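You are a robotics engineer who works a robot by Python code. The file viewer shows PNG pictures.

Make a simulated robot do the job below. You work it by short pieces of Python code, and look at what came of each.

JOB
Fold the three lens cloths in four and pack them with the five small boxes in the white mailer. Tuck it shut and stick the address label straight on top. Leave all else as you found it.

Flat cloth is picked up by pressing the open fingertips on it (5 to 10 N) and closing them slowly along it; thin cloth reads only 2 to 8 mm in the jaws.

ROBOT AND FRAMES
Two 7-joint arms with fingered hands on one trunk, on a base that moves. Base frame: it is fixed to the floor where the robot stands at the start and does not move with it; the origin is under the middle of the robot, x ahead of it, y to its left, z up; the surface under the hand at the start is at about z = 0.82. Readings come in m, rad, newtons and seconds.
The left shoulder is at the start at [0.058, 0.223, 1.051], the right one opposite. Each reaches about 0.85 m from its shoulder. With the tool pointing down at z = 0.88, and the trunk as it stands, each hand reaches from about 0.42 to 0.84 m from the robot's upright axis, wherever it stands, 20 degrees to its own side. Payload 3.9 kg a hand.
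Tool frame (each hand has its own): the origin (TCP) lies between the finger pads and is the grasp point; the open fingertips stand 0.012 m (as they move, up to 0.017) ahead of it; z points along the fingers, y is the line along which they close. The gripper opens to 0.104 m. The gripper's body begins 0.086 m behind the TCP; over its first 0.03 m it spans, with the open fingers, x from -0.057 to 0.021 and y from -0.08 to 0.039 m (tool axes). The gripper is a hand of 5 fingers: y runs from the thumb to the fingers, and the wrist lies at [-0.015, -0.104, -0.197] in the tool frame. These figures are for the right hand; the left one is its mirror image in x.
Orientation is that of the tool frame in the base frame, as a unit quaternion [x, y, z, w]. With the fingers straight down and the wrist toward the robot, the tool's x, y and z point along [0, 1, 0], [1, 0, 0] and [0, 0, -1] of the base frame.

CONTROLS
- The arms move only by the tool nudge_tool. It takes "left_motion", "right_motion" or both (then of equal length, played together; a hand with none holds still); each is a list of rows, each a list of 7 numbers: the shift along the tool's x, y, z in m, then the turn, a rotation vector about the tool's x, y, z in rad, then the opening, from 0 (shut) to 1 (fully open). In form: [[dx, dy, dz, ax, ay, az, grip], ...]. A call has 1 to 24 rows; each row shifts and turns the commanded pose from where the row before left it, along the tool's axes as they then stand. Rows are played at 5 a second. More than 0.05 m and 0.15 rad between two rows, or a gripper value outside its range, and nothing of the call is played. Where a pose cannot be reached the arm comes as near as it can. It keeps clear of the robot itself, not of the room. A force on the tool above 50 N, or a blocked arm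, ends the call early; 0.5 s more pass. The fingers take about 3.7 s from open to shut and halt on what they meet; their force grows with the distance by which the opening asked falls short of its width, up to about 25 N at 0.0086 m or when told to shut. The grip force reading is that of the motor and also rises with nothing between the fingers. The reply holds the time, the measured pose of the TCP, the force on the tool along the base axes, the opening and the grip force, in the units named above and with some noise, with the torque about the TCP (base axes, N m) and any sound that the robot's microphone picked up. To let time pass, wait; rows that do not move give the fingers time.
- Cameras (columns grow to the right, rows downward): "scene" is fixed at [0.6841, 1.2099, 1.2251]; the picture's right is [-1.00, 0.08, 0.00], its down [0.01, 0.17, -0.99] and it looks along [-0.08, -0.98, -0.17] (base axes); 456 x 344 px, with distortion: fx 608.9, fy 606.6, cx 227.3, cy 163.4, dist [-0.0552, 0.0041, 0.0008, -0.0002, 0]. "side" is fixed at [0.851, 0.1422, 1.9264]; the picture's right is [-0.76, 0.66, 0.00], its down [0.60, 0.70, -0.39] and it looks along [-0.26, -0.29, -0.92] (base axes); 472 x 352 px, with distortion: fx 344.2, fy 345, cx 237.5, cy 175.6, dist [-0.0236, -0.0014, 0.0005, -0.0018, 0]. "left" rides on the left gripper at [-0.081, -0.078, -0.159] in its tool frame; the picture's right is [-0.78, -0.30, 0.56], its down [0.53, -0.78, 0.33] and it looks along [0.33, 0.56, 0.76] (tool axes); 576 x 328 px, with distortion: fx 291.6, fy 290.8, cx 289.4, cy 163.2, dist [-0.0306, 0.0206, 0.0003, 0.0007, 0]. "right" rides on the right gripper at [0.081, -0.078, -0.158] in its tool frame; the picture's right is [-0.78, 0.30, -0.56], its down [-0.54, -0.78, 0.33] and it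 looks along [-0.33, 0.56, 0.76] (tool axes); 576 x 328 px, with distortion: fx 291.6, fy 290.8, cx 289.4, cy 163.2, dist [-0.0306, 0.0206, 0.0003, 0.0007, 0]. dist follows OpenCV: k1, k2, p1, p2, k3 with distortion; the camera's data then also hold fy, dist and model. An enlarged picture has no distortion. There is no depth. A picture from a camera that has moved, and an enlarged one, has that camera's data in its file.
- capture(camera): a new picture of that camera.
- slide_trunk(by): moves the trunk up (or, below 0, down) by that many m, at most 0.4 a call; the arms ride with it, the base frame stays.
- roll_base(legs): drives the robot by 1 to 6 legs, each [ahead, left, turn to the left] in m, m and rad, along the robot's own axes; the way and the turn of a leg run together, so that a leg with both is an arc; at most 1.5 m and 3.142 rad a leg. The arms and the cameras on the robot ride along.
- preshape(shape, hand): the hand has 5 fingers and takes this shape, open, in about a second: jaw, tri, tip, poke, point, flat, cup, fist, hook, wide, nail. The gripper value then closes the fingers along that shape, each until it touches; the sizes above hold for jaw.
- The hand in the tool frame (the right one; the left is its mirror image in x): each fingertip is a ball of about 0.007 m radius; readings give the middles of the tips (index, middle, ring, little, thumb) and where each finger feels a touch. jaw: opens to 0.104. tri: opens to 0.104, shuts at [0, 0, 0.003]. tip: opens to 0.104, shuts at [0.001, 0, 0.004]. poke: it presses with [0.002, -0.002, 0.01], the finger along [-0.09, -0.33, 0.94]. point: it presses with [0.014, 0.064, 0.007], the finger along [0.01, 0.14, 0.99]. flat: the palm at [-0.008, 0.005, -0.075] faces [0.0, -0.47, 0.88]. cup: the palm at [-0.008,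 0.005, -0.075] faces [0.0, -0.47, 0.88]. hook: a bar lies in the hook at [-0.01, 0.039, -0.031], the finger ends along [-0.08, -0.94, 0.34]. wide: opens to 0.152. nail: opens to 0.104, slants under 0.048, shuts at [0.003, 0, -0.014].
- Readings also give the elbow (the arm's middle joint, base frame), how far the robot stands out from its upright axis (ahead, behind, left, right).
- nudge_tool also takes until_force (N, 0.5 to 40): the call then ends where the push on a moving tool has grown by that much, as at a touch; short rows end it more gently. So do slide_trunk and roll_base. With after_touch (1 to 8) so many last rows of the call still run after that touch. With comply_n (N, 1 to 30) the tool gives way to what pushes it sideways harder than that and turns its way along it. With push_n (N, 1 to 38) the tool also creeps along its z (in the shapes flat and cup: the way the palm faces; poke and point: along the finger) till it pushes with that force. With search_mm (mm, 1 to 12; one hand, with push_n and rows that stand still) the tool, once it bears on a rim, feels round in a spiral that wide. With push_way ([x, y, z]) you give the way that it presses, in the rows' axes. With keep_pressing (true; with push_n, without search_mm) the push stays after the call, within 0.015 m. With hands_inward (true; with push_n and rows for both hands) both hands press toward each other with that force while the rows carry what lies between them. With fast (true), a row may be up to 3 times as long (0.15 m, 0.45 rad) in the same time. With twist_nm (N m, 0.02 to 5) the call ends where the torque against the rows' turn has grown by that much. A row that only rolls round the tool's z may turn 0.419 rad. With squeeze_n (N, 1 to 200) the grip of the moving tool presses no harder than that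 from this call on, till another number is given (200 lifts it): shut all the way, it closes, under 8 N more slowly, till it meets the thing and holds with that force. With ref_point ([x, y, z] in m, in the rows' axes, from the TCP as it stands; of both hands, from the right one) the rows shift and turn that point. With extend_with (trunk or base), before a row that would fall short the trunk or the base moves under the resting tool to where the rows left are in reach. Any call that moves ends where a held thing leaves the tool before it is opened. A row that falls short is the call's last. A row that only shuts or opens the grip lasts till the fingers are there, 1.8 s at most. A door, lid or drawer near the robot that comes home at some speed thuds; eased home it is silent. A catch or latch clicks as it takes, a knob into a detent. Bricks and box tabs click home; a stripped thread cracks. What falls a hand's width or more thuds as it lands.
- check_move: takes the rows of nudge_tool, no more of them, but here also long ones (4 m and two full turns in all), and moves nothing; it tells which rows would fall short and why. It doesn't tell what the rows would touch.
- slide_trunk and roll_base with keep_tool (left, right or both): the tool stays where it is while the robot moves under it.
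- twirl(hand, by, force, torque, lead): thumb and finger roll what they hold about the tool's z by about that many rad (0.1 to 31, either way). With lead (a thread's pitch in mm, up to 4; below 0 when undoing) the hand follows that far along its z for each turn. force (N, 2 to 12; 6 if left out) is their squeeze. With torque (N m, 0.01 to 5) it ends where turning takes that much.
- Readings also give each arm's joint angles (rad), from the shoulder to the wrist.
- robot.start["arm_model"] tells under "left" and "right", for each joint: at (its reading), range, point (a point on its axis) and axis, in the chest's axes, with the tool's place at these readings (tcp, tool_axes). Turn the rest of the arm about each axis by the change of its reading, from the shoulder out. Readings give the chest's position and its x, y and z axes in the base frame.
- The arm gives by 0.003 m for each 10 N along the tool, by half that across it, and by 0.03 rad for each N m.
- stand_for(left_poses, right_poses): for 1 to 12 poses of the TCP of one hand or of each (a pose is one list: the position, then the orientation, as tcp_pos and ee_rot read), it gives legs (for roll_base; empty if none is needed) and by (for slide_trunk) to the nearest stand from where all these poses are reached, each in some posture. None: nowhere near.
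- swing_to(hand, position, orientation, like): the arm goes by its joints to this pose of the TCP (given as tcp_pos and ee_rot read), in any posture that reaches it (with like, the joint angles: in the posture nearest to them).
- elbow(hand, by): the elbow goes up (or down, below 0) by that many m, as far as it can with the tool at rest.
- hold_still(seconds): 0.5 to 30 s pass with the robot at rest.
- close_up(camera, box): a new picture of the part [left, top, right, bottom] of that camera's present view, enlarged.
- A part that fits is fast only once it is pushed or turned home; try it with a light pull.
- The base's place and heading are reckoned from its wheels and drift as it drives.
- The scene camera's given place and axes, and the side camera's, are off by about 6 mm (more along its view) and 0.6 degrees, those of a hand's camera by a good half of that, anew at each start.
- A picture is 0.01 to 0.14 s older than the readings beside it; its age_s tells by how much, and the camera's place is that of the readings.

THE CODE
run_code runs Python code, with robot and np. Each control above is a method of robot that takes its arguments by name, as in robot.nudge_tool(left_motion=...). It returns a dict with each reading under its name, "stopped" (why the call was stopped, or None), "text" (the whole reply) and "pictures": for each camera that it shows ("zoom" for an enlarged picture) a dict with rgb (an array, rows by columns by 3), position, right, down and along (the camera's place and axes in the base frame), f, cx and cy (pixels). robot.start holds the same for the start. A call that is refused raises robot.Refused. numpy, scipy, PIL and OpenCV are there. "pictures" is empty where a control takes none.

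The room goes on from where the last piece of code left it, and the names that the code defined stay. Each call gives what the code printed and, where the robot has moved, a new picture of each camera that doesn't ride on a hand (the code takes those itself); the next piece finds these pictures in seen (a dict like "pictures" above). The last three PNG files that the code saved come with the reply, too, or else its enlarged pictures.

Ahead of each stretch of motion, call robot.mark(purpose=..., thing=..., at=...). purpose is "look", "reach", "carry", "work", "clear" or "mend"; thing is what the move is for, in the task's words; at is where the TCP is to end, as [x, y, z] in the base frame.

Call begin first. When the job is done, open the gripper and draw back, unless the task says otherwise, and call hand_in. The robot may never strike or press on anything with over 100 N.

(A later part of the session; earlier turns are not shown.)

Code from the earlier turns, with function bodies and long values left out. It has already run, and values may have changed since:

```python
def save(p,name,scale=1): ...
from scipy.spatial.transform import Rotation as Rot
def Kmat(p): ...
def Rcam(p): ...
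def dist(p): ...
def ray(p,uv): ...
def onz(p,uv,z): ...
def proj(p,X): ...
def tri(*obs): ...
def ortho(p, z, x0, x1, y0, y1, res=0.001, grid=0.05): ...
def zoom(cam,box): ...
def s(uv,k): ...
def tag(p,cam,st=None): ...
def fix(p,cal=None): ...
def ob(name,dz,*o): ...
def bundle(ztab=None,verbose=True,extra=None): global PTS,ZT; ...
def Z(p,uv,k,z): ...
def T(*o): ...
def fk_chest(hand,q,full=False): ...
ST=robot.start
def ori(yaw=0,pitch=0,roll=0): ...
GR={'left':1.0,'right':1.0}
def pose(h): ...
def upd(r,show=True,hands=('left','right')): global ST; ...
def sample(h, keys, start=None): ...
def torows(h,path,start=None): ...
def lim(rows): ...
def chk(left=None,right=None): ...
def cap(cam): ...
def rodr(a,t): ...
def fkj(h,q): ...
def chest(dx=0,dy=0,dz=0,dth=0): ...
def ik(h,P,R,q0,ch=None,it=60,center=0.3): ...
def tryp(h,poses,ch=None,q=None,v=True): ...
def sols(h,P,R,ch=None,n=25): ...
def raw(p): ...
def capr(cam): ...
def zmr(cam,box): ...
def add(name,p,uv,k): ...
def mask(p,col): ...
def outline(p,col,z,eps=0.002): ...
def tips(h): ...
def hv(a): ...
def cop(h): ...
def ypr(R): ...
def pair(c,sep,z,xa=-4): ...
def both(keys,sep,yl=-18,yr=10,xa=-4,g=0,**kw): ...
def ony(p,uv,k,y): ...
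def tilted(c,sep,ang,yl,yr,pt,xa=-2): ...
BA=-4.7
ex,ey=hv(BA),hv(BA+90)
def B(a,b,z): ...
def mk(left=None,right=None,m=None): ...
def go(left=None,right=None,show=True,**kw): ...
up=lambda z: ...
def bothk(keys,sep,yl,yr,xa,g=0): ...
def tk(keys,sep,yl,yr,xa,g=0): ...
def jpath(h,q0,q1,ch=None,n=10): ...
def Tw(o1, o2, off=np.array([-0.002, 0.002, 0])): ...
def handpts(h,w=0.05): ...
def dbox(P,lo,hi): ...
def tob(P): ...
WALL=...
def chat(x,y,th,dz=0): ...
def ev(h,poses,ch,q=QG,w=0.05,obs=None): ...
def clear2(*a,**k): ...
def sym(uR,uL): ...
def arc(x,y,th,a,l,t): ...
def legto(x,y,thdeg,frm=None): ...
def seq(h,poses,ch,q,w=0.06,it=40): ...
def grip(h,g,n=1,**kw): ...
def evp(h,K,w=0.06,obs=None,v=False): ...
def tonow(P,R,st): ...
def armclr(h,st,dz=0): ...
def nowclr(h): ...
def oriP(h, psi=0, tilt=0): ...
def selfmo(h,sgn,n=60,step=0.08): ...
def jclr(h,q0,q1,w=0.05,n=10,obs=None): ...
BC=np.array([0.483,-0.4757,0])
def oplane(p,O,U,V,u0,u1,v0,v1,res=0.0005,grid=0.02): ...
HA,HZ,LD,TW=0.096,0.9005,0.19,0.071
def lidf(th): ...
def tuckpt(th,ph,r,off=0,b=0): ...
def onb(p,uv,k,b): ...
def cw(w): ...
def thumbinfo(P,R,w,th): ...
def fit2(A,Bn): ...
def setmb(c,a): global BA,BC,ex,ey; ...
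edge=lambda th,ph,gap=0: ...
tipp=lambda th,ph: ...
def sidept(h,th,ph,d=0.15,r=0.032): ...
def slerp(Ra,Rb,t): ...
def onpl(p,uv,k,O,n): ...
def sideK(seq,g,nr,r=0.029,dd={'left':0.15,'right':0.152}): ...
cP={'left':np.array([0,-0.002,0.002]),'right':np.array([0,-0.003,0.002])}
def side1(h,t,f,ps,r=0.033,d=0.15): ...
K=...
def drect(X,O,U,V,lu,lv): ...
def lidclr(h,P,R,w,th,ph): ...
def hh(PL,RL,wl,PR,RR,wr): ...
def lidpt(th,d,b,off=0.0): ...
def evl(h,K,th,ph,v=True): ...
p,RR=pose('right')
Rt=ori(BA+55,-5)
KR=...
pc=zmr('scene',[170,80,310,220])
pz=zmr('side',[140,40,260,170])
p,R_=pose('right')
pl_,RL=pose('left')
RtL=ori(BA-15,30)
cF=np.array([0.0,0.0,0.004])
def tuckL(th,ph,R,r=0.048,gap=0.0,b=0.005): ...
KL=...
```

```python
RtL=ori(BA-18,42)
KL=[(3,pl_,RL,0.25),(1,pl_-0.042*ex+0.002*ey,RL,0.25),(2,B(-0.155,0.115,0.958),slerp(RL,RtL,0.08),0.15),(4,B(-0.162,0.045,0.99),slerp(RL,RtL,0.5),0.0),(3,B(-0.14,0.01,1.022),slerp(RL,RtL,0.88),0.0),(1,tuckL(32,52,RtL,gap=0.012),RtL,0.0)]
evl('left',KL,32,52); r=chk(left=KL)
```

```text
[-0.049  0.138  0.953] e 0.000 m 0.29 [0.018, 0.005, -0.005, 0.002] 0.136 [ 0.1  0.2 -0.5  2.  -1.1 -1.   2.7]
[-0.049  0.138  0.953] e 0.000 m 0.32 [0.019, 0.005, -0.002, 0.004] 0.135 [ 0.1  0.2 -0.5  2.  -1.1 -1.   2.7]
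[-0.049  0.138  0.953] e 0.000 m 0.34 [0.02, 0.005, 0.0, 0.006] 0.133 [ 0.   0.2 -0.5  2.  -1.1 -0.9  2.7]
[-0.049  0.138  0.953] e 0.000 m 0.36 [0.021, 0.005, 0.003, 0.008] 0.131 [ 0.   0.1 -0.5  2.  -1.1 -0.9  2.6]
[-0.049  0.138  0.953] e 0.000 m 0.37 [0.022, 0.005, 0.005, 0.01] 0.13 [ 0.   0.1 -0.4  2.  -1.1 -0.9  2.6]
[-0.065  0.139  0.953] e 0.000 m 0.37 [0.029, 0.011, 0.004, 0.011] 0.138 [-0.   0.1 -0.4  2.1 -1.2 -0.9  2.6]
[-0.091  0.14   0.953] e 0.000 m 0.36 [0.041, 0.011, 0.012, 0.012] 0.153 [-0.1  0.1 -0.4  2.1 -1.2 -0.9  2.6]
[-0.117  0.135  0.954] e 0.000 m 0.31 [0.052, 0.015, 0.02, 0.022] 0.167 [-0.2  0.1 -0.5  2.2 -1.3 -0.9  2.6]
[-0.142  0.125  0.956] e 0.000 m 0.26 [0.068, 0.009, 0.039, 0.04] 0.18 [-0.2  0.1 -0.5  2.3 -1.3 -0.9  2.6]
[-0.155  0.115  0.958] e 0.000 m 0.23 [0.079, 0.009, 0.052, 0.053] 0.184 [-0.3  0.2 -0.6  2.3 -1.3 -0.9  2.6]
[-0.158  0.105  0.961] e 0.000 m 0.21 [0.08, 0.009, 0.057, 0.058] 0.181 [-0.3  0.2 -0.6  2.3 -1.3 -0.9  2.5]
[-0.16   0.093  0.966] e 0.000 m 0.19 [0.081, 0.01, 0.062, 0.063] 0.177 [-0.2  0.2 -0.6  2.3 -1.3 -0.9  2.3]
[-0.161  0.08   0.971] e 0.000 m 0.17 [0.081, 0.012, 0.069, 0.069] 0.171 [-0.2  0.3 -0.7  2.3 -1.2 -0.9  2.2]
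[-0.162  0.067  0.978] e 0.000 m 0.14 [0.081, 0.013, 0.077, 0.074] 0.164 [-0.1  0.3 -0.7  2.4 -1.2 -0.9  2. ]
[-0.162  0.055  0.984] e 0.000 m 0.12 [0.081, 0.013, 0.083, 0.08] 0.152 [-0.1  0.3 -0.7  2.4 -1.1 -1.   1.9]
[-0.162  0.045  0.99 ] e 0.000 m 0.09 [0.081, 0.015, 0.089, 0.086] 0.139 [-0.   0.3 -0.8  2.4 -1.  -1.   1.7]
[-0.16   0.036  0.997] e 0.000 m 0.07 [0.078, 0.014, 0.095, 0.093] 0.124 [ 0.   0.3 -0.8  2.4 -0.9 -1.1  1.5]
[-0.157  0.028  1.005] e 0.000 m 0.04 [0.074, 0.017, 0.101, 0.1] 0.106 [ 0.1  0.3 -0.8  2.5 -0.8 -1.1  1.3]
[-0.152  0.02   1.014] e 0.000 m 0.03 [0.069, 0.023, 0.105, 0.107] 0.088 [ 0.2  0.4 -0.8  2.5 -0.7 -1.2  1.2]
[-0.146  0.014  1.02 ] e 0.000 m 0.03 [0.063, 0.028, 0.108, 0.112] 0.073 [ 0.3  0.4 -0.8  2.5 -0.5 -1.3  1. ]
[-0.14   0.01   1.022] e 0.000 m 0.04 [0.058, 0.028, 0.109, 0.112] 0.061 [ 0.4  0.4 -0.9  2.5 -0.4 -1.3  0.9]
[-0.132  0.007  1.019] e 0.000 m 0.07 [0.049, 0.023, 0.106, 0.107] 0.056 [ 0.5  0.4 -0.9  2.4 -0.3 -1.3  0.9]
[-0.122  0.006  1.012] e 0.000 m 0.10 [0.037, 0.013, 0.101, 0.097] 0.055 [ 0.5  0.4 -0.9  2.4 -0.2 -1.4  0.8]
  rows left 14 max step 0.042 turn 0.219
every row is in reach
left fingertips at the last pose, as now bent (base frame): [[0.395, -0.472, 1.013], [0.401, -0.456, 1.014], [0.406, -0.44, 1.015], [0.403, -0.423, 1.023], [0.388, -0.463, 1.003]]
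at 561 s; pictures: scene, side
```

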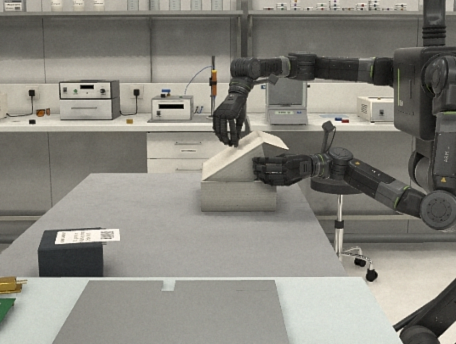

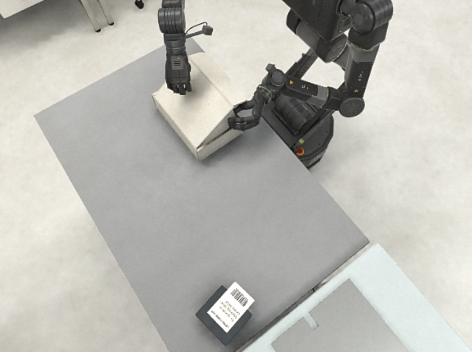

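```python
robot.mark(purpose='reach',thing='tuck flap of the white mailer',at=list(tuckL(32,52,RtL)))
KL=[(2,pl_,RL,0.25),(1,pl_-0.042*ex+0.002*ey,RL,0.25),(2,B(-0.159,0.115,0.958),slerp(RL,RtL,0.08),0.15),(5,B(-0.166,0.045,0.988),slerp(RL,RtL,0.5),0.0),(4,B(-0.14,0.008,1.02),slerp(RL,RtL,0.9),0.0),(2,tuckL(32,52,RtL,gap=0.01),RtL,0.0)]
r=robot.nudge_tool(left_motion=[[0,0,0,0,0,0,0.25]]); GR['left']=0.25; upd(r,False)
go(left=KL[1:]); print(ST['left_joint angles'],ST['right_ft_force'],ST['right_tcp_pos'],ST['left_fingertips'])
pc=zmr('scene',[170,80,310,220]); save(pc,'c.png',2)
pz=zmr('side',[140,40,260,170]); save(pz,'z.png',2)
pl=capr('left'); save(pl,'l.png',2)
```

```text
t 567.5 stopped: None
  > left joints allow a turn about the tool's z of: [5.76, -1.222]
   left [ 0.3952 -0.4652  1.0094] F [-0.6, 0.1, 0.1] w 0.0 gf 2.8
[0.637, 0.464, -0.963, 2.405, -0.253, -1.372, 0.899] [1.1, -0.4, 0.6] [0.5125, -0.5126, 0.9772] [[-0.007, 0.0049, 0.0035], [0.0108, 0.0035, 0.0033], [0.028, 0.0043, 0.0006], [0.0418, 0.0057, -0.0116], [-0.0011, -0.0052, 0.0024]]
at 568 s; pictures: scene, side, c.png, z.png, l.png
```

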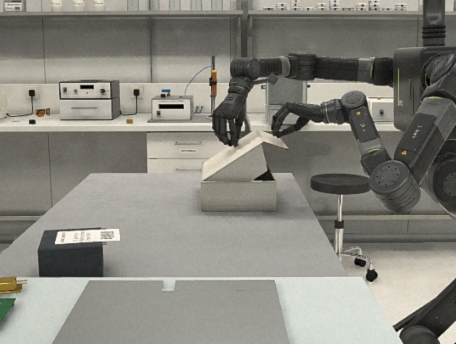

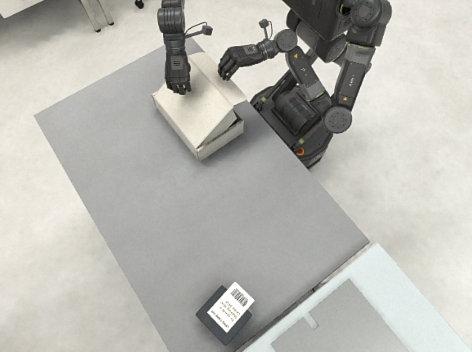

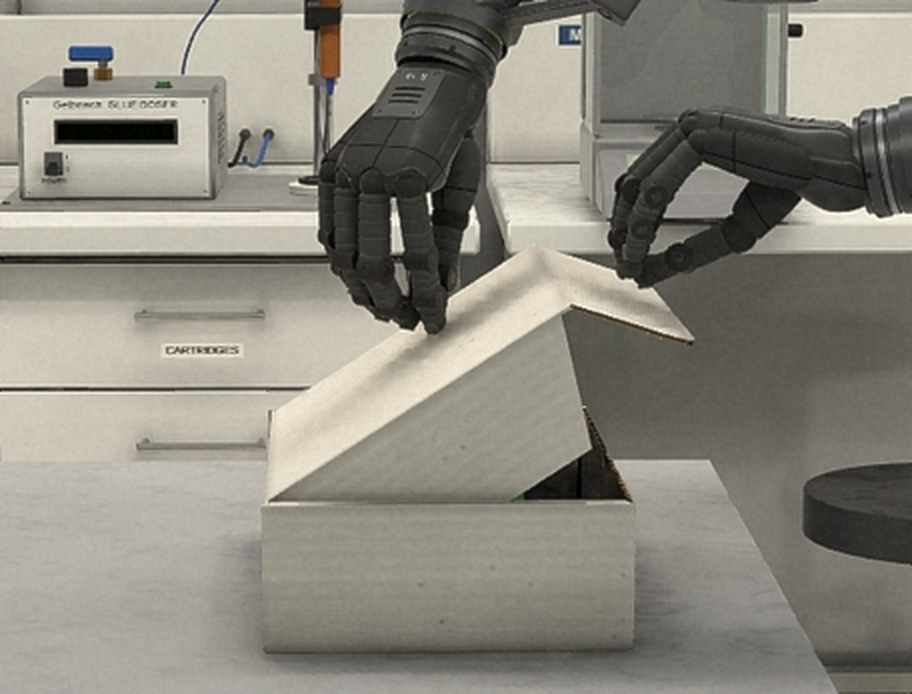

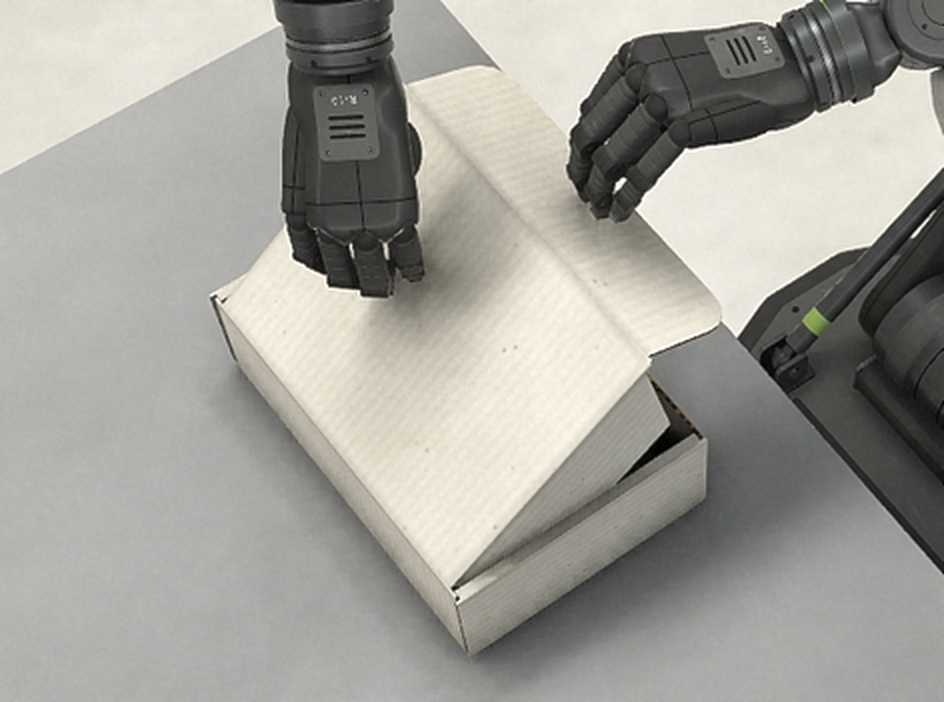

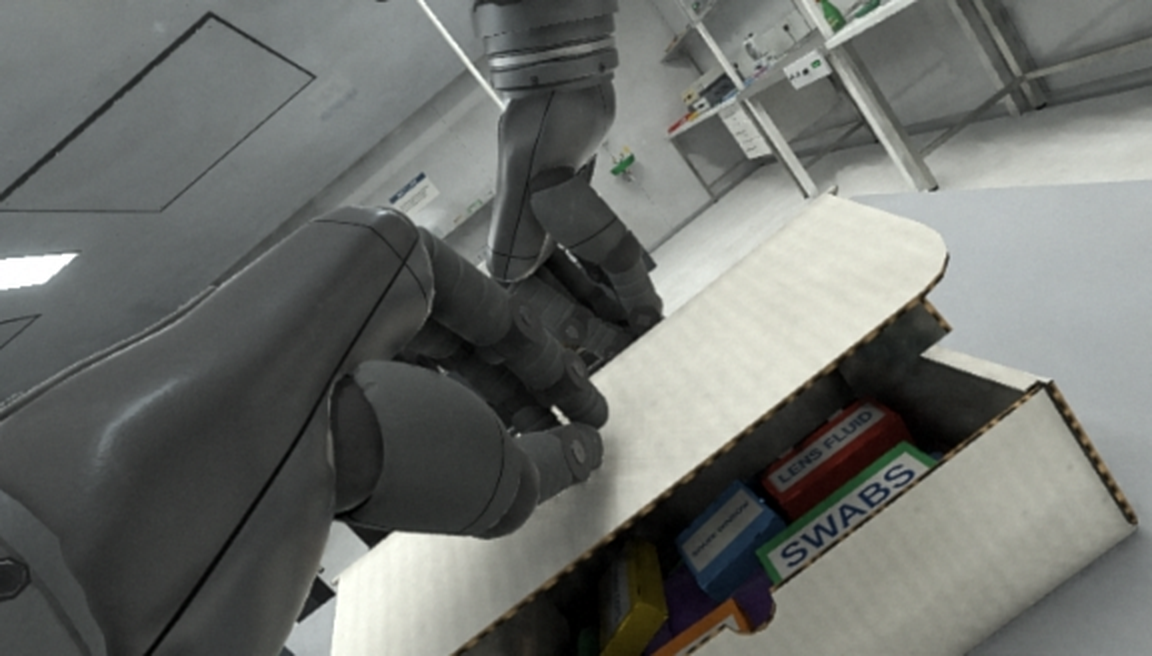

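```python
pR,RR=pose('right'); H0=B(HA,0,HZ)
def rotlid(P,dth): return H0+Rot.from_rotvec(-ey*np.radians(dth)).as_matrix()@(P-H0)
print(tob(rotlid(pR,10)))
def tl(th,ph,pit,yaw,gap,r=0.048):
    R_=ori(BA+yaw,pit); return tuckL(th,ph,R_,r=r,gap=gap),R_
KL=[(1,)+tl(32.5,53,43,-16,-0.003)+(0.0,),(2,)+tl(31.5,70,52,-11,-0.005)+(0.0,),(2,)+tl(30,88,61,-7,-0.006)+(0.0,),(2,)+tl(27.5,104,68,-5,-0.007)+(0.0,)]
KR=[(1,rotlid(pR,0.7),RR,0.0),(2,rotlid(pR,2.2),RR,0.0),(2,rotlid(pR,4.0),RR,0.0),(2,rotlid(pR,6.6),RR,0.0)]
r=chk(left=KL,right=KR)
if 'every row is in reach' in r['text']:
    robot.mark(purpose='work',thing='tuck flap of the white mailer',at=list(tl(18,104,70,-5,-0.007)[0]))
    go(left=KL,right=KR,until_force=14)
pc=zmr('scene',[190,110,300,220]); save(pc,'c.png',2)
pz=zmr('side',[140,40,260,170]); save(pz,'z.png',2)
pl=capr('left'); save(pl,'l.png',2)
```

```text
[[-0.0127 -0.0354  0.9592]]
  rows left 7 max step 0.011 turn 0.090
  rows right 7 max step 0.003 turn 0.000
every row is in reach
left fingertips at the last pose, as now bent (base frame): [[0.426, -0.475, 0.948], [0.427, -0.457, 0.947], [0.426, -0.44, 0.948], [0.418, -0.425, 0.955], [0.421, -0.468, 0.939]]
right fingertips at the last pose, as now bent (base frame): [[0.501, -0.506, 0.961], [0.515, -0.516, 0.961], [0.528, -0.526, 0.965], [0.542, -0.533, 0.977], [0.501, -0.517, 0.963]]
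t 570.9 stopped: None
  > left joints allow a turn about the tool's z of: [4.189, -1.222]
  > right joints allow a turn about the tool's z of: [2.618, -1.047]
   left [ 0.4202 -0.4676  0.9451] F [-2.3, 1.0, 0.7] w 0.0 gf 2.9
   right [ 0.504  -0.5121  0.9657] F [0.7, -0.4, 0.7] w 0.0 gf 3.1
at 571 s; pictures: scene, side, c.png, z.png, l.png
```

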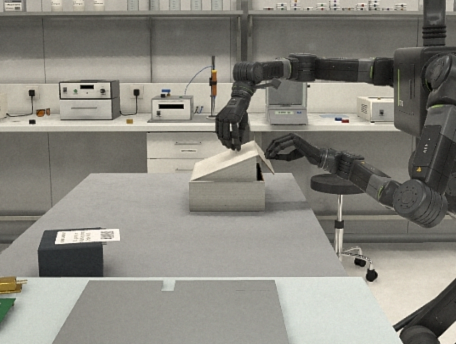

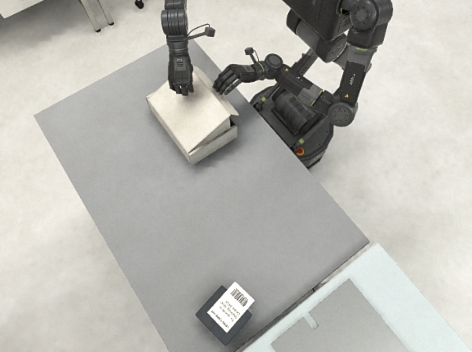

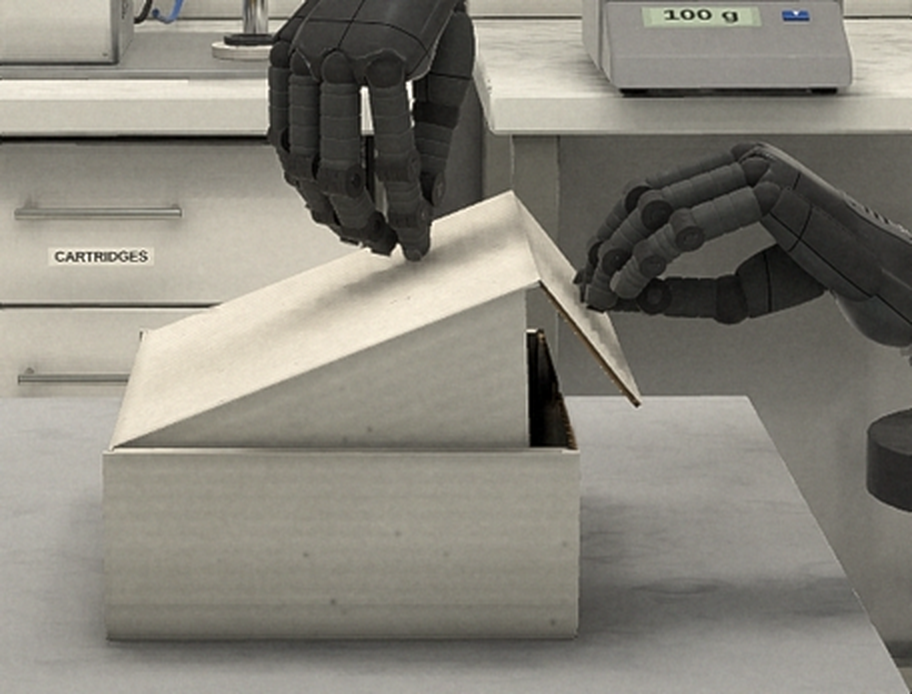

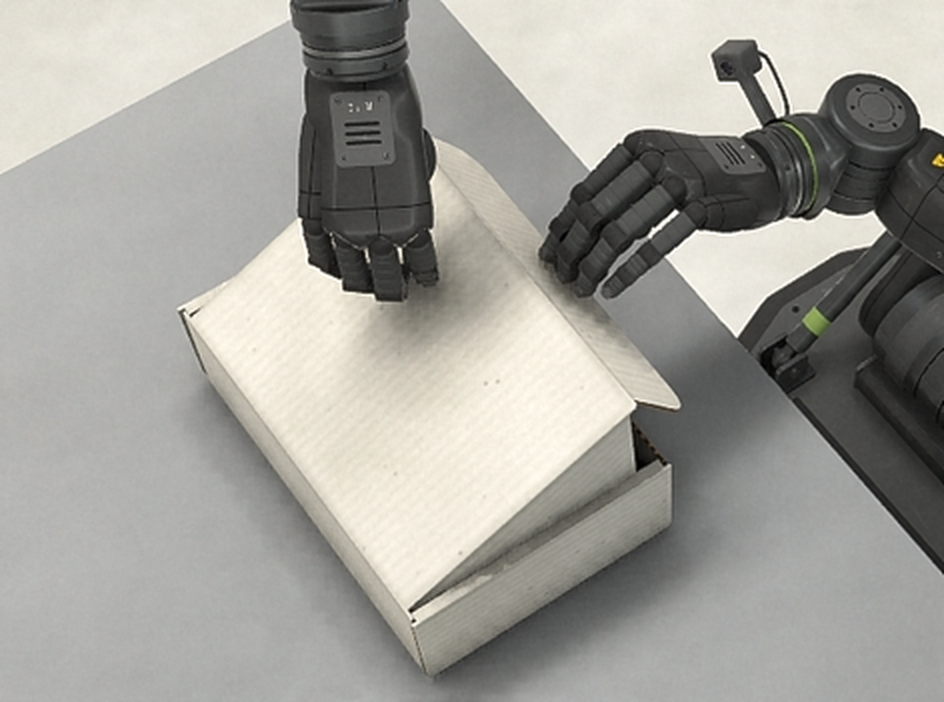

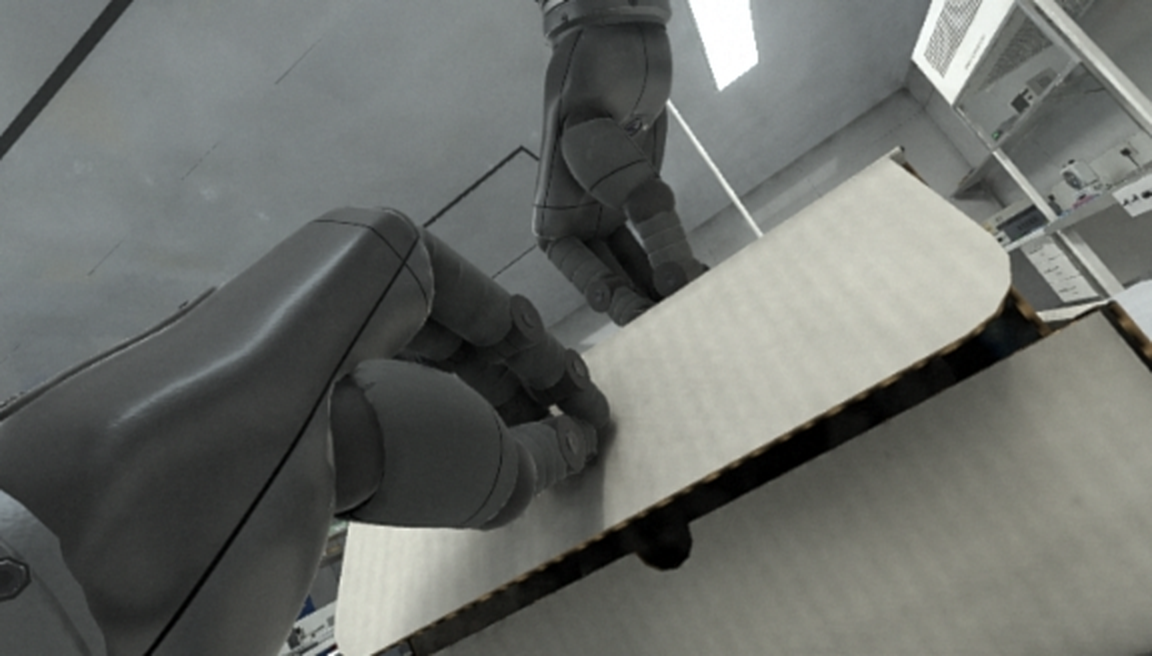

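```python
def sidepose(pz,uvs): return [Z(pz,uv,2,z) for uv,z in zip(uvs,(0.82,0.82,0.901,0.901))]
REF=sidepose(pz,[(470,655),(705,498),(210,296),(458,599)]); REFB=(BC.copy(),BA)
def relocate(pz,uvs):
    Rz,d,t,e=fit2(REF,sidepose(pz,uvs)); c=Rz@REFB[0][:2]+d; print('turn',round(t,2),'res',round(e,4),'centre',c.round(4)); setmb(c,REFB[1]+t)
print(tob(np.array(REF)).round(4))
relocate(pz,[(428,678),(672,526),(178,311),(414,622)])
for n_,uv,b in [('hinge',(113,447),0.135),('crease',(541,283),0.133),('top',(640,404),0.11),('front',(579,452),0.145)]: print(n_,onb(pc,uv,2,b).round(4))
for h in ('left','right'): print(h,tob(pose(h)[0]).round(4))
for yaw,pit in ((25,0),(25,-8),(40,-5)):
    ev('right',[(B(0.125,-0.02,0.888),ori(BA+yaw,pit))],chest(),ST['right_joint angles'],w=0.003)
    print(lidclr('right',B(0.125,-0.02,0.888),ori(BA+yaw,pit),0.0,21,72))
```

```text
[[ 0.1009  0.1453  0.82  ]
 [-0.095   0.1468  0.82  ]
 [ 0.1011 -0.1405  0.901 ]
 [ 0.0998  0.1452  0.901 ]]
turn -1.69 res 0.0007 centre [ 0.5421 -0.4787]
hinge [0.0977 0.135  0.8984]
crease [-0.0795  0.133   0.9668]
top [-0.1228  0.11    0.9114]
front [-0.0951  0.145   0.8981]
left [[-0.1224  0.0012  0.9451]]
right [[-0.0353 -0.0364  0.9657]]
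right [ 0.665 -0.509  0.888] err 0.002 marg 0.09 [ 1.47 -0.22 -1.52  0.13  1.55 -0.8  -0.13] elb [ 0.28 -0.62  1.13] clr (-0.017, 0.009, 0.019)
[0.009, 0.1, 0.084, 0.01]
right [ 0.665 -0.509  0.888] err 0.029 marg 0.29 [ 1.51 -0.12 -1.68  0.36  1.6  -0.9   0.05] elb [ 0.28 -0.65  1.13] clr (-0.036, 0.009, 0.023)
[0.014, 0.122, 0.086, 0.01]
right [ 0.665 -0.509  0.888] err 0.029 marg 0.32 [ 1.48 -0.08 -1.58  0.36  1.69 -0.88 -0.33] elb [ 0.28 -0.66  1.13] clr (-0.039, 0.011, 0.018)
[0.014, 0.106, 0.088, 0.012]
at 571 s; pictures: none, as the robot has not moved
```

```python
Rb=ori(BA+22,9); pR,RR=pose('right')
robot.mark(purpose='reach',thing='back of the white mailer',at=list(B(0.122,-0.015,0.891)))
KR=[(1,pR+up(0.008)+0.012*ex,slerp(RR,Rb,0.1),0.0),(4,B(0.11,-0.018,0.935),slerp(RR,Rb,0.9),0.0),(2,B(0.138,-0.015,0.892),Rb,0.0)]
evl('right',KR,21,72); r=chk(right=KR)
if 'every row is in reach' in r['text']:
    go(right=KR); print(ST['right_joint angles'],ST['left_ft_force'])
    pc=zmr('scene',[180,100,300,220]); save(pc,'c.png',2)
```

```text
[-0.023 -0.036  0.974] e 0.000 m 0.78 [0.011, 0.042, 0.081, 0.087] 0.082 [ 1.7  0.4 -1.6  1.3  1.6 -1.   0. ]
[ 0.003 -0.033  0.97 ] e 0.000 m 0.76 [0.016, 0.062, 0.085, 0.088] 0.103 [ 1.6  0.4 -1.6  1.3  1.5 -0.9  0.2]
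[ 0.042 -0.028  0.961] e 0.000 m 0.69 [0.021, 0.091, 0.088, 0.06] 0.108 [ 1.6  0.3 -1.6  1.2  1.4 -0.9  0.2]
[ 0.082 -0.022  0.949] e 0.000 m 0.60 [0.023, 0.109, 0.091, 0.037] 0.116 [ 1.6  0.2 -1.6  1.   1.3 -0.8  0.3]
[ 0.11  -0.018  0.935] e 0.000 m 0.52 [0.02, 0.103, 0.09, 0.02] 0.124 [ 1.5  0.1 -1.6  0.8  1.2 -0.8  0.4]
[ 0.127 -0.016  0.916] e 0.000 m 0.45 [0.016, 0.097, 0.09, 0.015] 0.125 [ 1.5  0.  -1.6  0.7  1.2 -0.7  0.3]
[ 0.138 -0.015  0.892] e 0.000 m 0.37 [0.011, 0.088, 0.081, 0.011] 0.121 [ 1.4 -0.  -1.5  0.5  1.2 -0.7  0.3]
  rows right 7 max step 0.042 turn 0.131
every row is in reach
right fingertips at the last pose, as now bent (base frame): [[0.68, -0.496, 0.889], [0.686, -0.513, 0.889], [0.69, -0.53, 0.893], [0.695, -0.544, 0.905], [0.674, -0.507, 0.888]]
t 572.8 stopped: None
  > right joints allow a turn about the tool's z of: [0.698, 0.0]
   right [ 0.678  -0.5039  0.8914] F [-0.1, -0.1, 0.0] w 0.0 gf 2.8
[1.477, -0.026, -1.682, 0.539, 1.372, -0.614, 0.304] [-1.9, 0.5, 0.4]
at 573 s; pictures: scene, side, c.png
```

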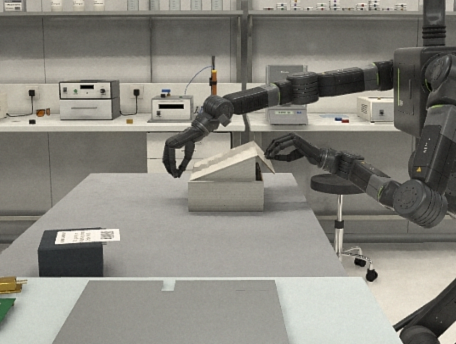

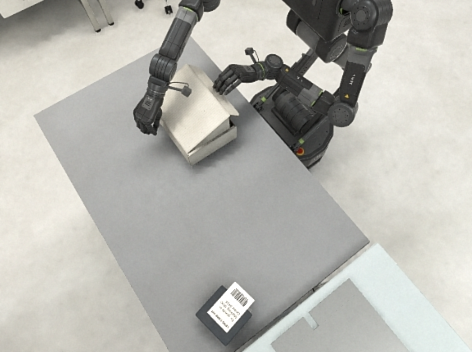

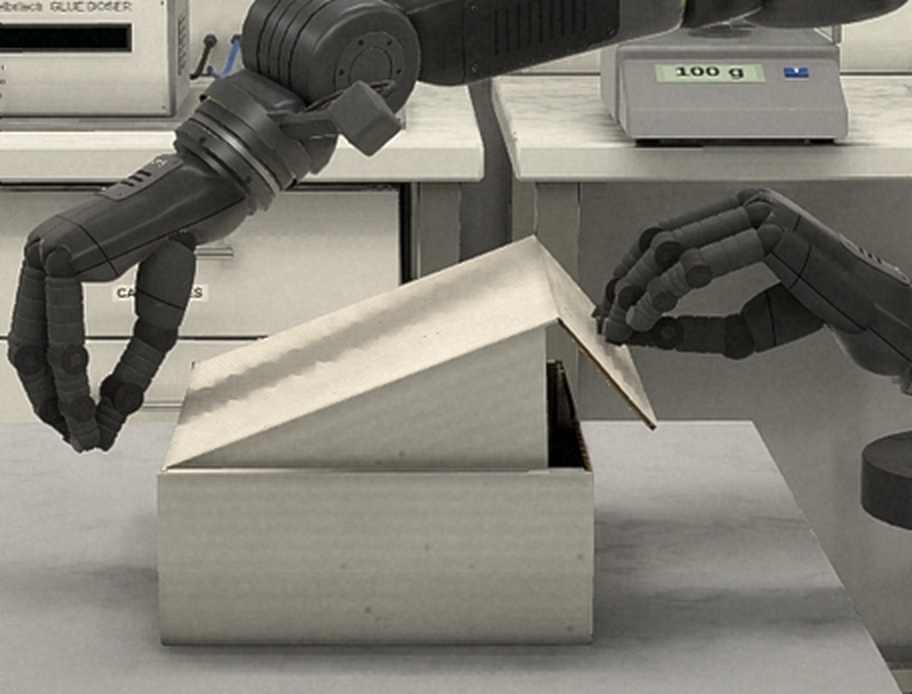

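```python
pR,RR=pose('right')
r=go(right=[(1,pR-0.006*ex-up(0.008),RR,0.0),(4,pR-0.028*ex-up(0.008),RR,0.0)],until_force=1.5)
print(tob(pose('right')[0]).round(4),ST['left_ft_force'])
pc=zmr('scene',[180,100,300,220]); save(pc,'c.png',2)
```

```text
t 576.6 stopped: stopped in row 5 (right hand): the force on the tool changed by as much as was asked; the commanded pose now lies on the row's line, as far along as the tool got
  > right joints allow a turn about the tool's z of: [0.873, 0.0]
  > stopped in row 5 (right hand): the force on the tool changed by as much as was asked; the commanded pose now lies on the row's line, as far along as the tool got
   right [ 0.6627 -0.5018  0.8834] F [-0.1, 0.0, 0.0] w 0.0 gf 3.2
   off target right [ 0.0126 -0.0002  0.    ] 0.002
[[ 0.1221 -0.0133  0.8834]] [-2.3, 0.7, 0.6]
at 577 s; pictures: scene, side, c.png
```

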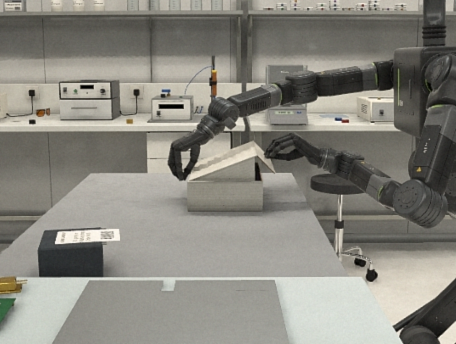

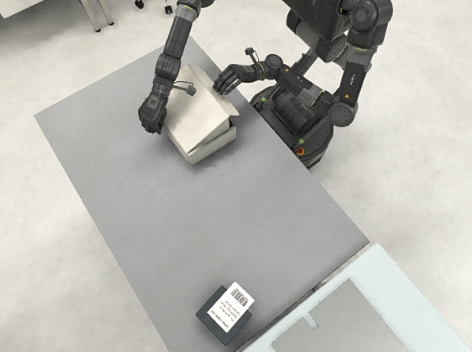

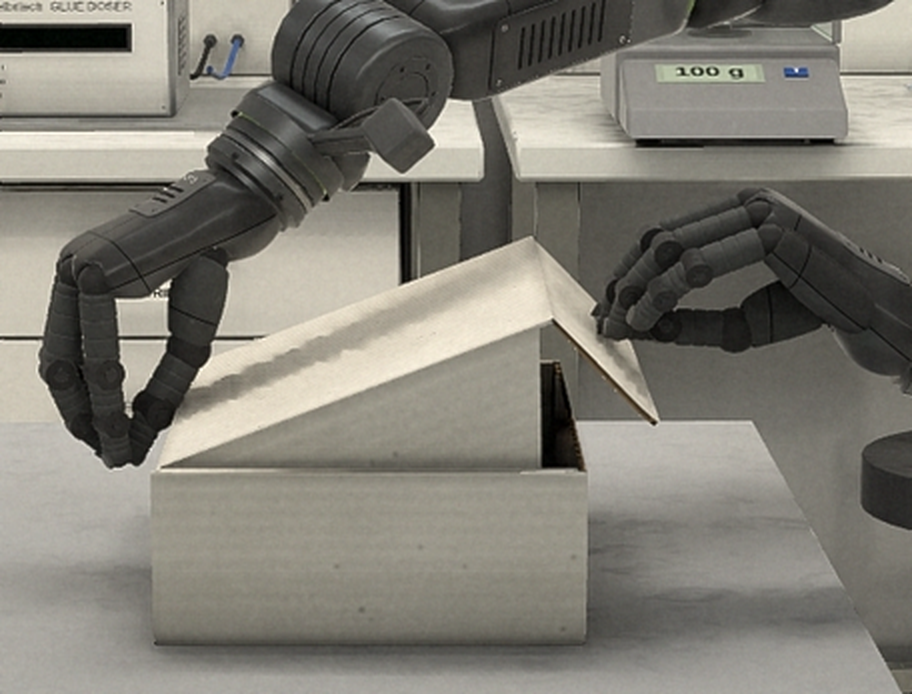

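```python
pR,RR=pose('right'); pL,RL=pose('left')
robot.mark(purpose='work',thing='tuck flap of the white mailer',at=list(pL-0.012*ex))
go(right=[(5,pR-0.036*ex,RR,0.0)],left=[(5,pL-0.010*ex+up(0.003),RL,0.0)],until_force=14)
pc=zmr('scene',[190,110,300,220]); save(pc,'c.png',2)
pz=zmr('side',[140,40,260,170]); save(pz,'z.png',2)
pl=capr('left'); save(pl,'l.png',2)
```

```text
t 578.4 stopped: None
  > right_touch: [-, -, -, -, [0.0029, -0.0186, -0.0166]]
  > left joints allow a turn about the tool's z of: [4.189, -1.222]
  > right joints allow a turn about the tool's z of: [1.222, -0.175]
   left [ 0.4079 -0.4659  0.9486] F [-6.9, 1.7, 1.8] w 0.0 gf 11.7
   right [ 0.6298 -0.502   0.8859] F [9.1, -1.4, 3.5] w 0.0 gf 2.6
   off target left [-0.0025  0.0002  0.0002] 0.003
   off target right [ 0.003  -0.0031  0.0025] 0.003
at 579 s; pictures: scene, side, c.png, z.png, l.png
```

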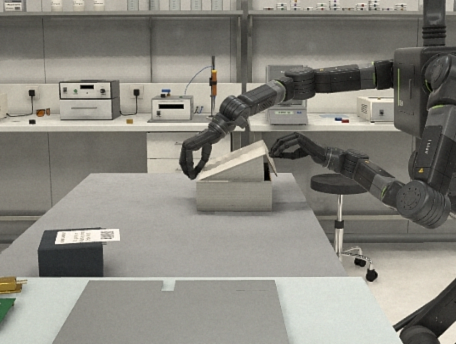

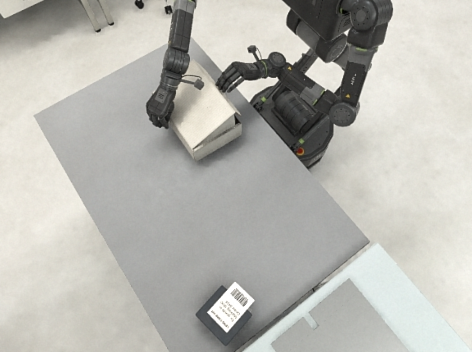

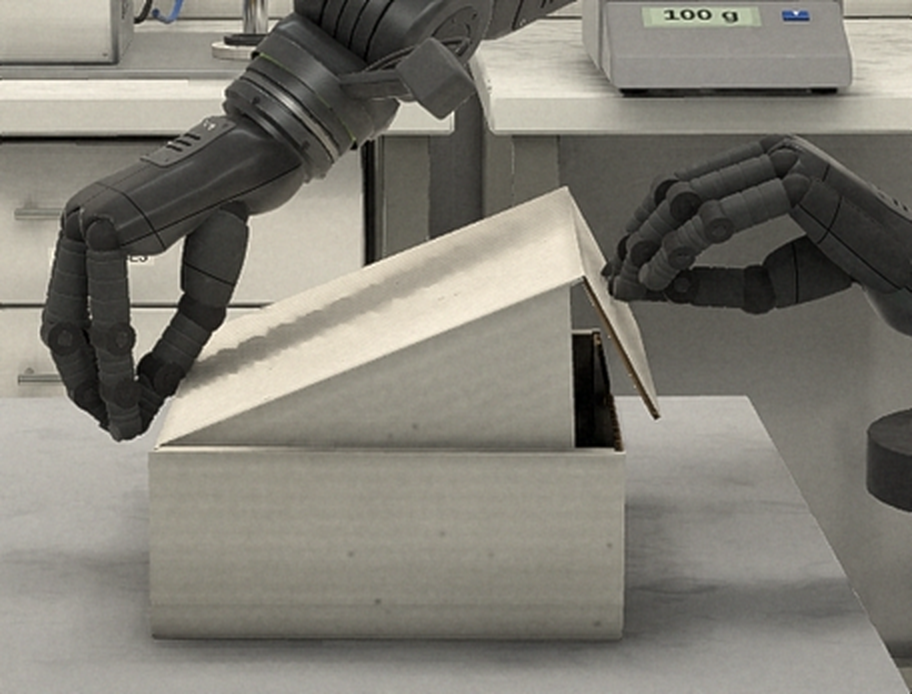

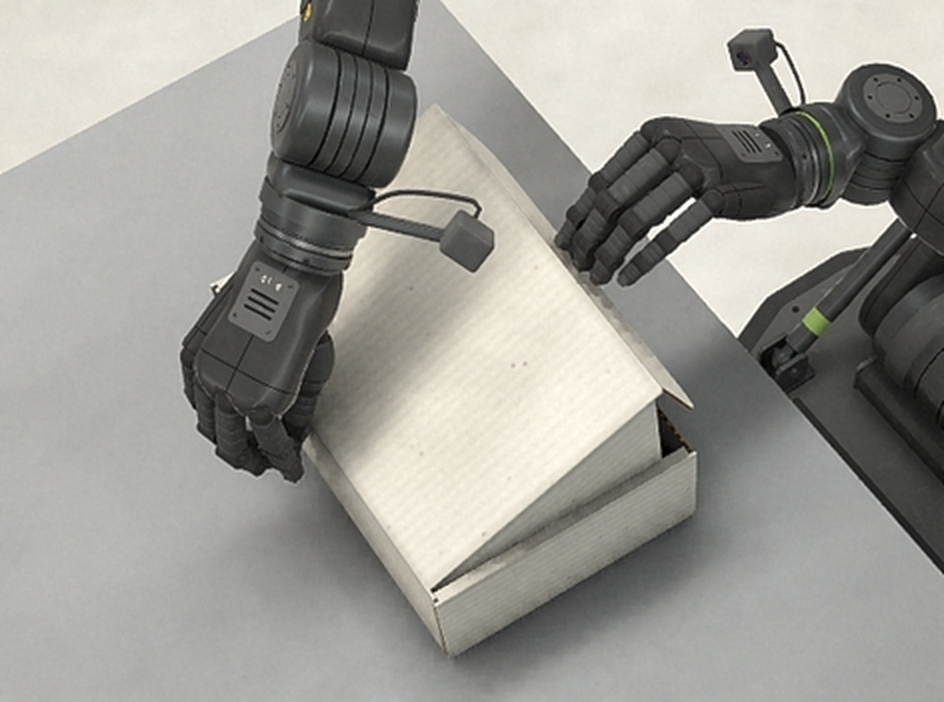

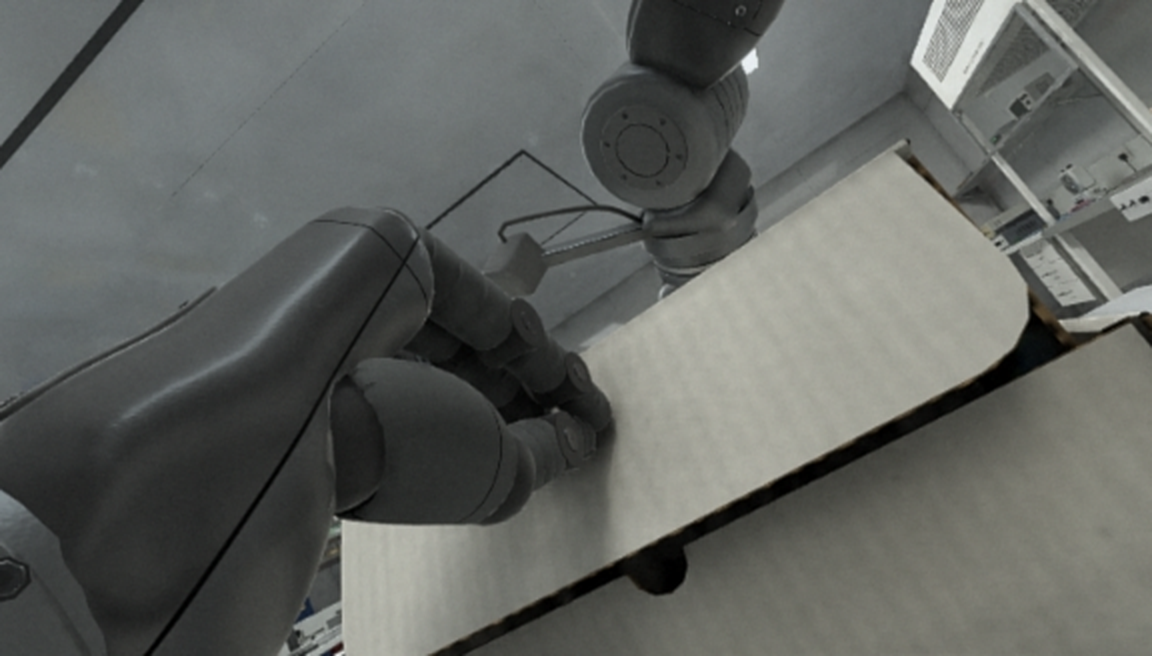

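```python
relocate(pz,[(450,658),(696,513),(212,287),(436,602)])
for n_,uv,b in [('hinge',(158,447),0.135),('crease',(583,277),0.133),('top',(660,417),0.11),('front',(624,452),0.145)]: print(n_,onb(pc,uv,2,b).round(4))
pR,RR=pose('right'); pL,RL=pose('left'); print(tob(pL).round(4),tob(pR).round(4))
go(right=[(2,pR-0.004*ex,RR,0.0),(3,pR-0.014*ex,RR,0.0)],left=[(2,pL+0.002*ex+up(0.007),RL,0.0),(3,pL+0.006*ex+up(0.007),RL,0.0)],until_force=12)
pc=zmr('scene',[190,110,300,220]); save(pc,'c.png',2)
pz=zmr('side',[140,40,260,170]); save(pz,'z.png',2)
pl=capr('left'); save(pl,'l.png',2)
```

```text
turn -3.38 res 0.0005 centre [ 0.5186 -0.4775]
hinge [0.0988 0.135  0.8976]
crease [-0.0771  0.133   0.9695]
top [-0.1109  0.11    0.9063]
front [-0.0943  0.145   0.8985]
[[-0.1113 -0.0007  0.9486]] [[ 0.1132 -0.0122  0.8859]]
t 580.9 stopped: None
  > left_touch: [[-0.0029, 0.0044, 0.0088], -, -, -, -]
  > right_touch: [-, -, -, -, [0.0002, -0.015, -0.0156]]
  > left joints allow a turn about the tool's z of: [4.189, -1.222]
  > right joints allow a turn about the tool's z of: [1.396, -0.175]
   left [ 0.4128 -0.467   0.9568] F [-9.7, 2.0, 2.8] w 0.0 gf 2.8
   right [ 0.6179 -0.5007  0.8891] F [13.3, -1.8, 7.4] w 0.0 gf 3.1
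   off target right [ 0.002  -0.0002  0.0032] 0.003
at 581 s; pictures: scene, side, c.png, z.png, l.png
```

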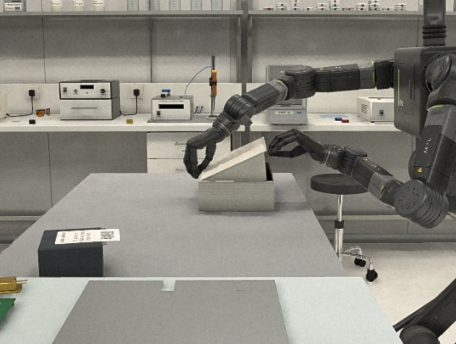

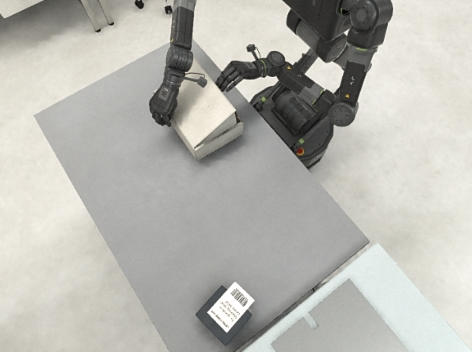

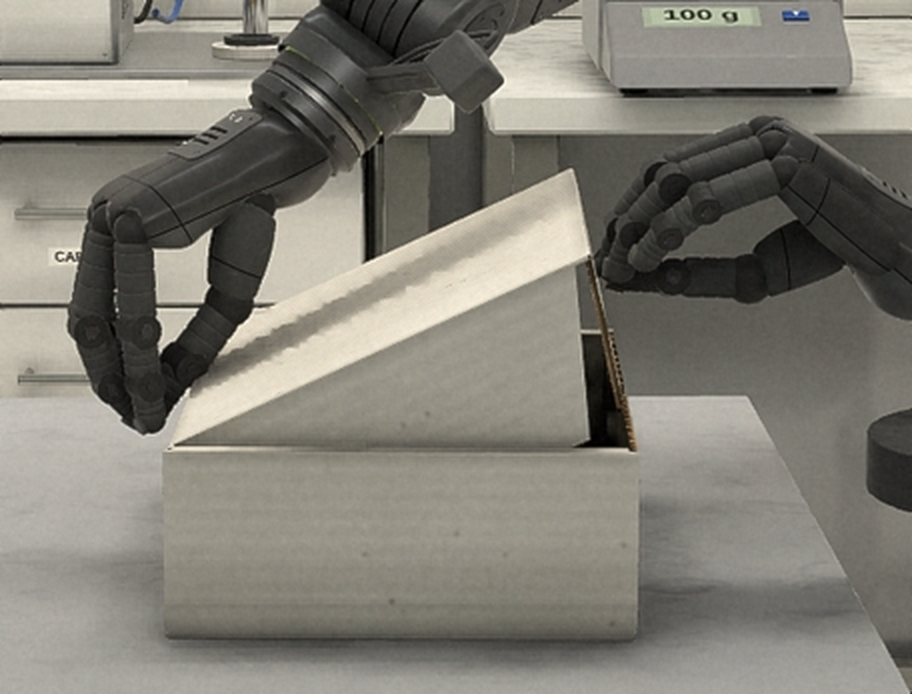

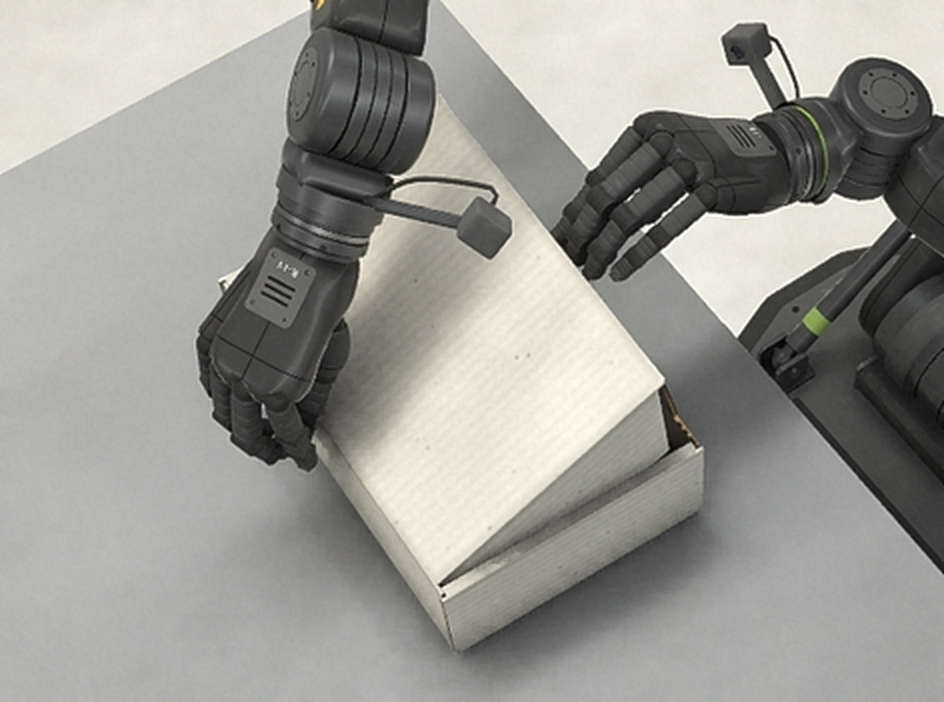

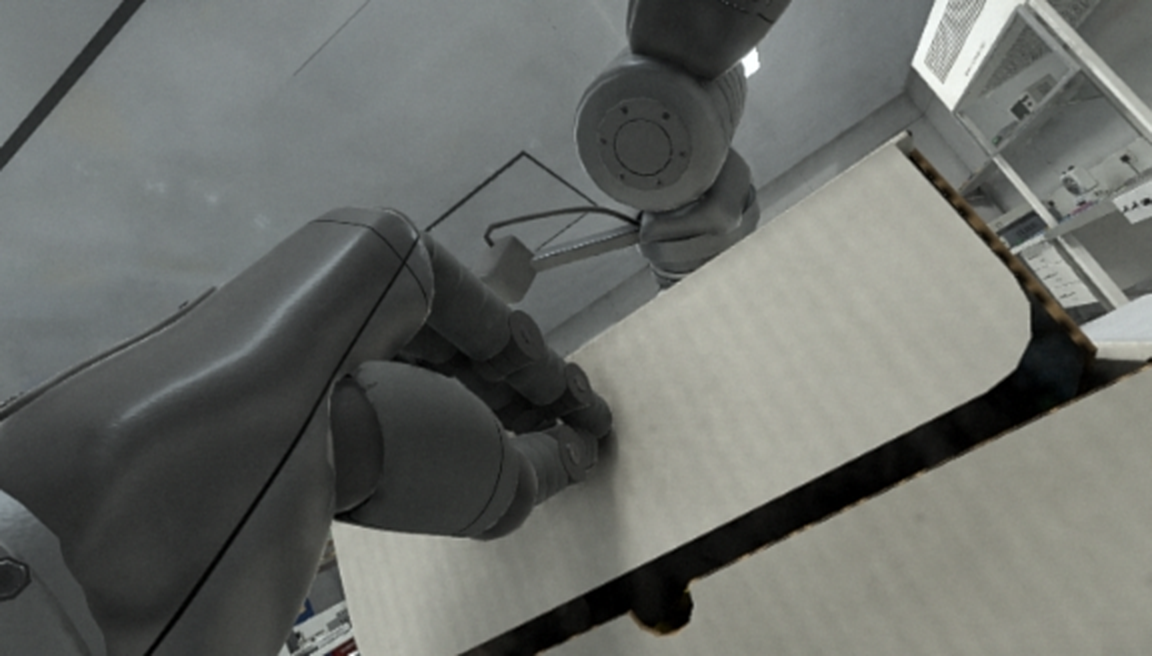

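```python
relocate(pz,[(456,654),(703,509),(220,283),(443,598)])
for n_,uv,b in [('hinge',(173,447),0.135),('crease',(591,257),0.133),('top',(617,405),0.11),('front',(635,452),0.145)]: print(n_,onb(pc,uv,2,b).round(4))
pL,RL=pose('left'); H0=B(HA,0,HZ); print(tob(pL).round(4))
KL=[(2,rotlid(pL,3)+0.0025*ex,RL,0.0),(2,rotlid(pL,6)+0.0025*ex,RL,0.0),(2,rotlid(pL,9)+0.001*ex,RL,0.0)]
for k in KL: print(tob(k[1]).round(4))
robot.mark(purpose='work',thing='tuck flap of the white mailer',at=list(KL[-1][1]))
go(left=KL,until_force=8); print(ST['right_ft_force'])
pc=zmr('scene',[190,110,300,220]); save(pc,'c.png',2)
pz=zmr('side',[140,40,260,170]); save(pz,'z.png',2)
pl=capr('left'); save(pl,'l.png',2)
```

```text
turn -3.5 res 0.0007 centre [ 0.5131 -0.4767]
hinge [0.0978 0.135  0.8976]
crease [-0.075   0.133   0.9779]
top [-0.0874  0.11    0.9114]
front [-0.0936  0.145   0.8986]
[[-0.1008 -0.0016  0.9568]]
[[-0.1009 -0.0016  0.9464]]
[[-0.1031 -0.0016  0.9359]]
[[-0.1062 -0.0016  0.9253]]
t 582.6 stopped: None
  > left_touch: [[-0.0046, 0.0054, 0.0095], -, -, -, -]
  > right_touch: [-, -, -, -, [0.0013, -0.0164, -0.0138]]
  > left joints allow a turn about the tool's z of: [4.189, -1.222]
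   left [ 0.4086 -0.4666  0.9242] F [-5.3, 1.2, 2.0] w 0.0 gf 3.3
[9.6, -1.5, 8.3]
at 583 s; pictures: scene, side, c.png, z.png, l.png
```

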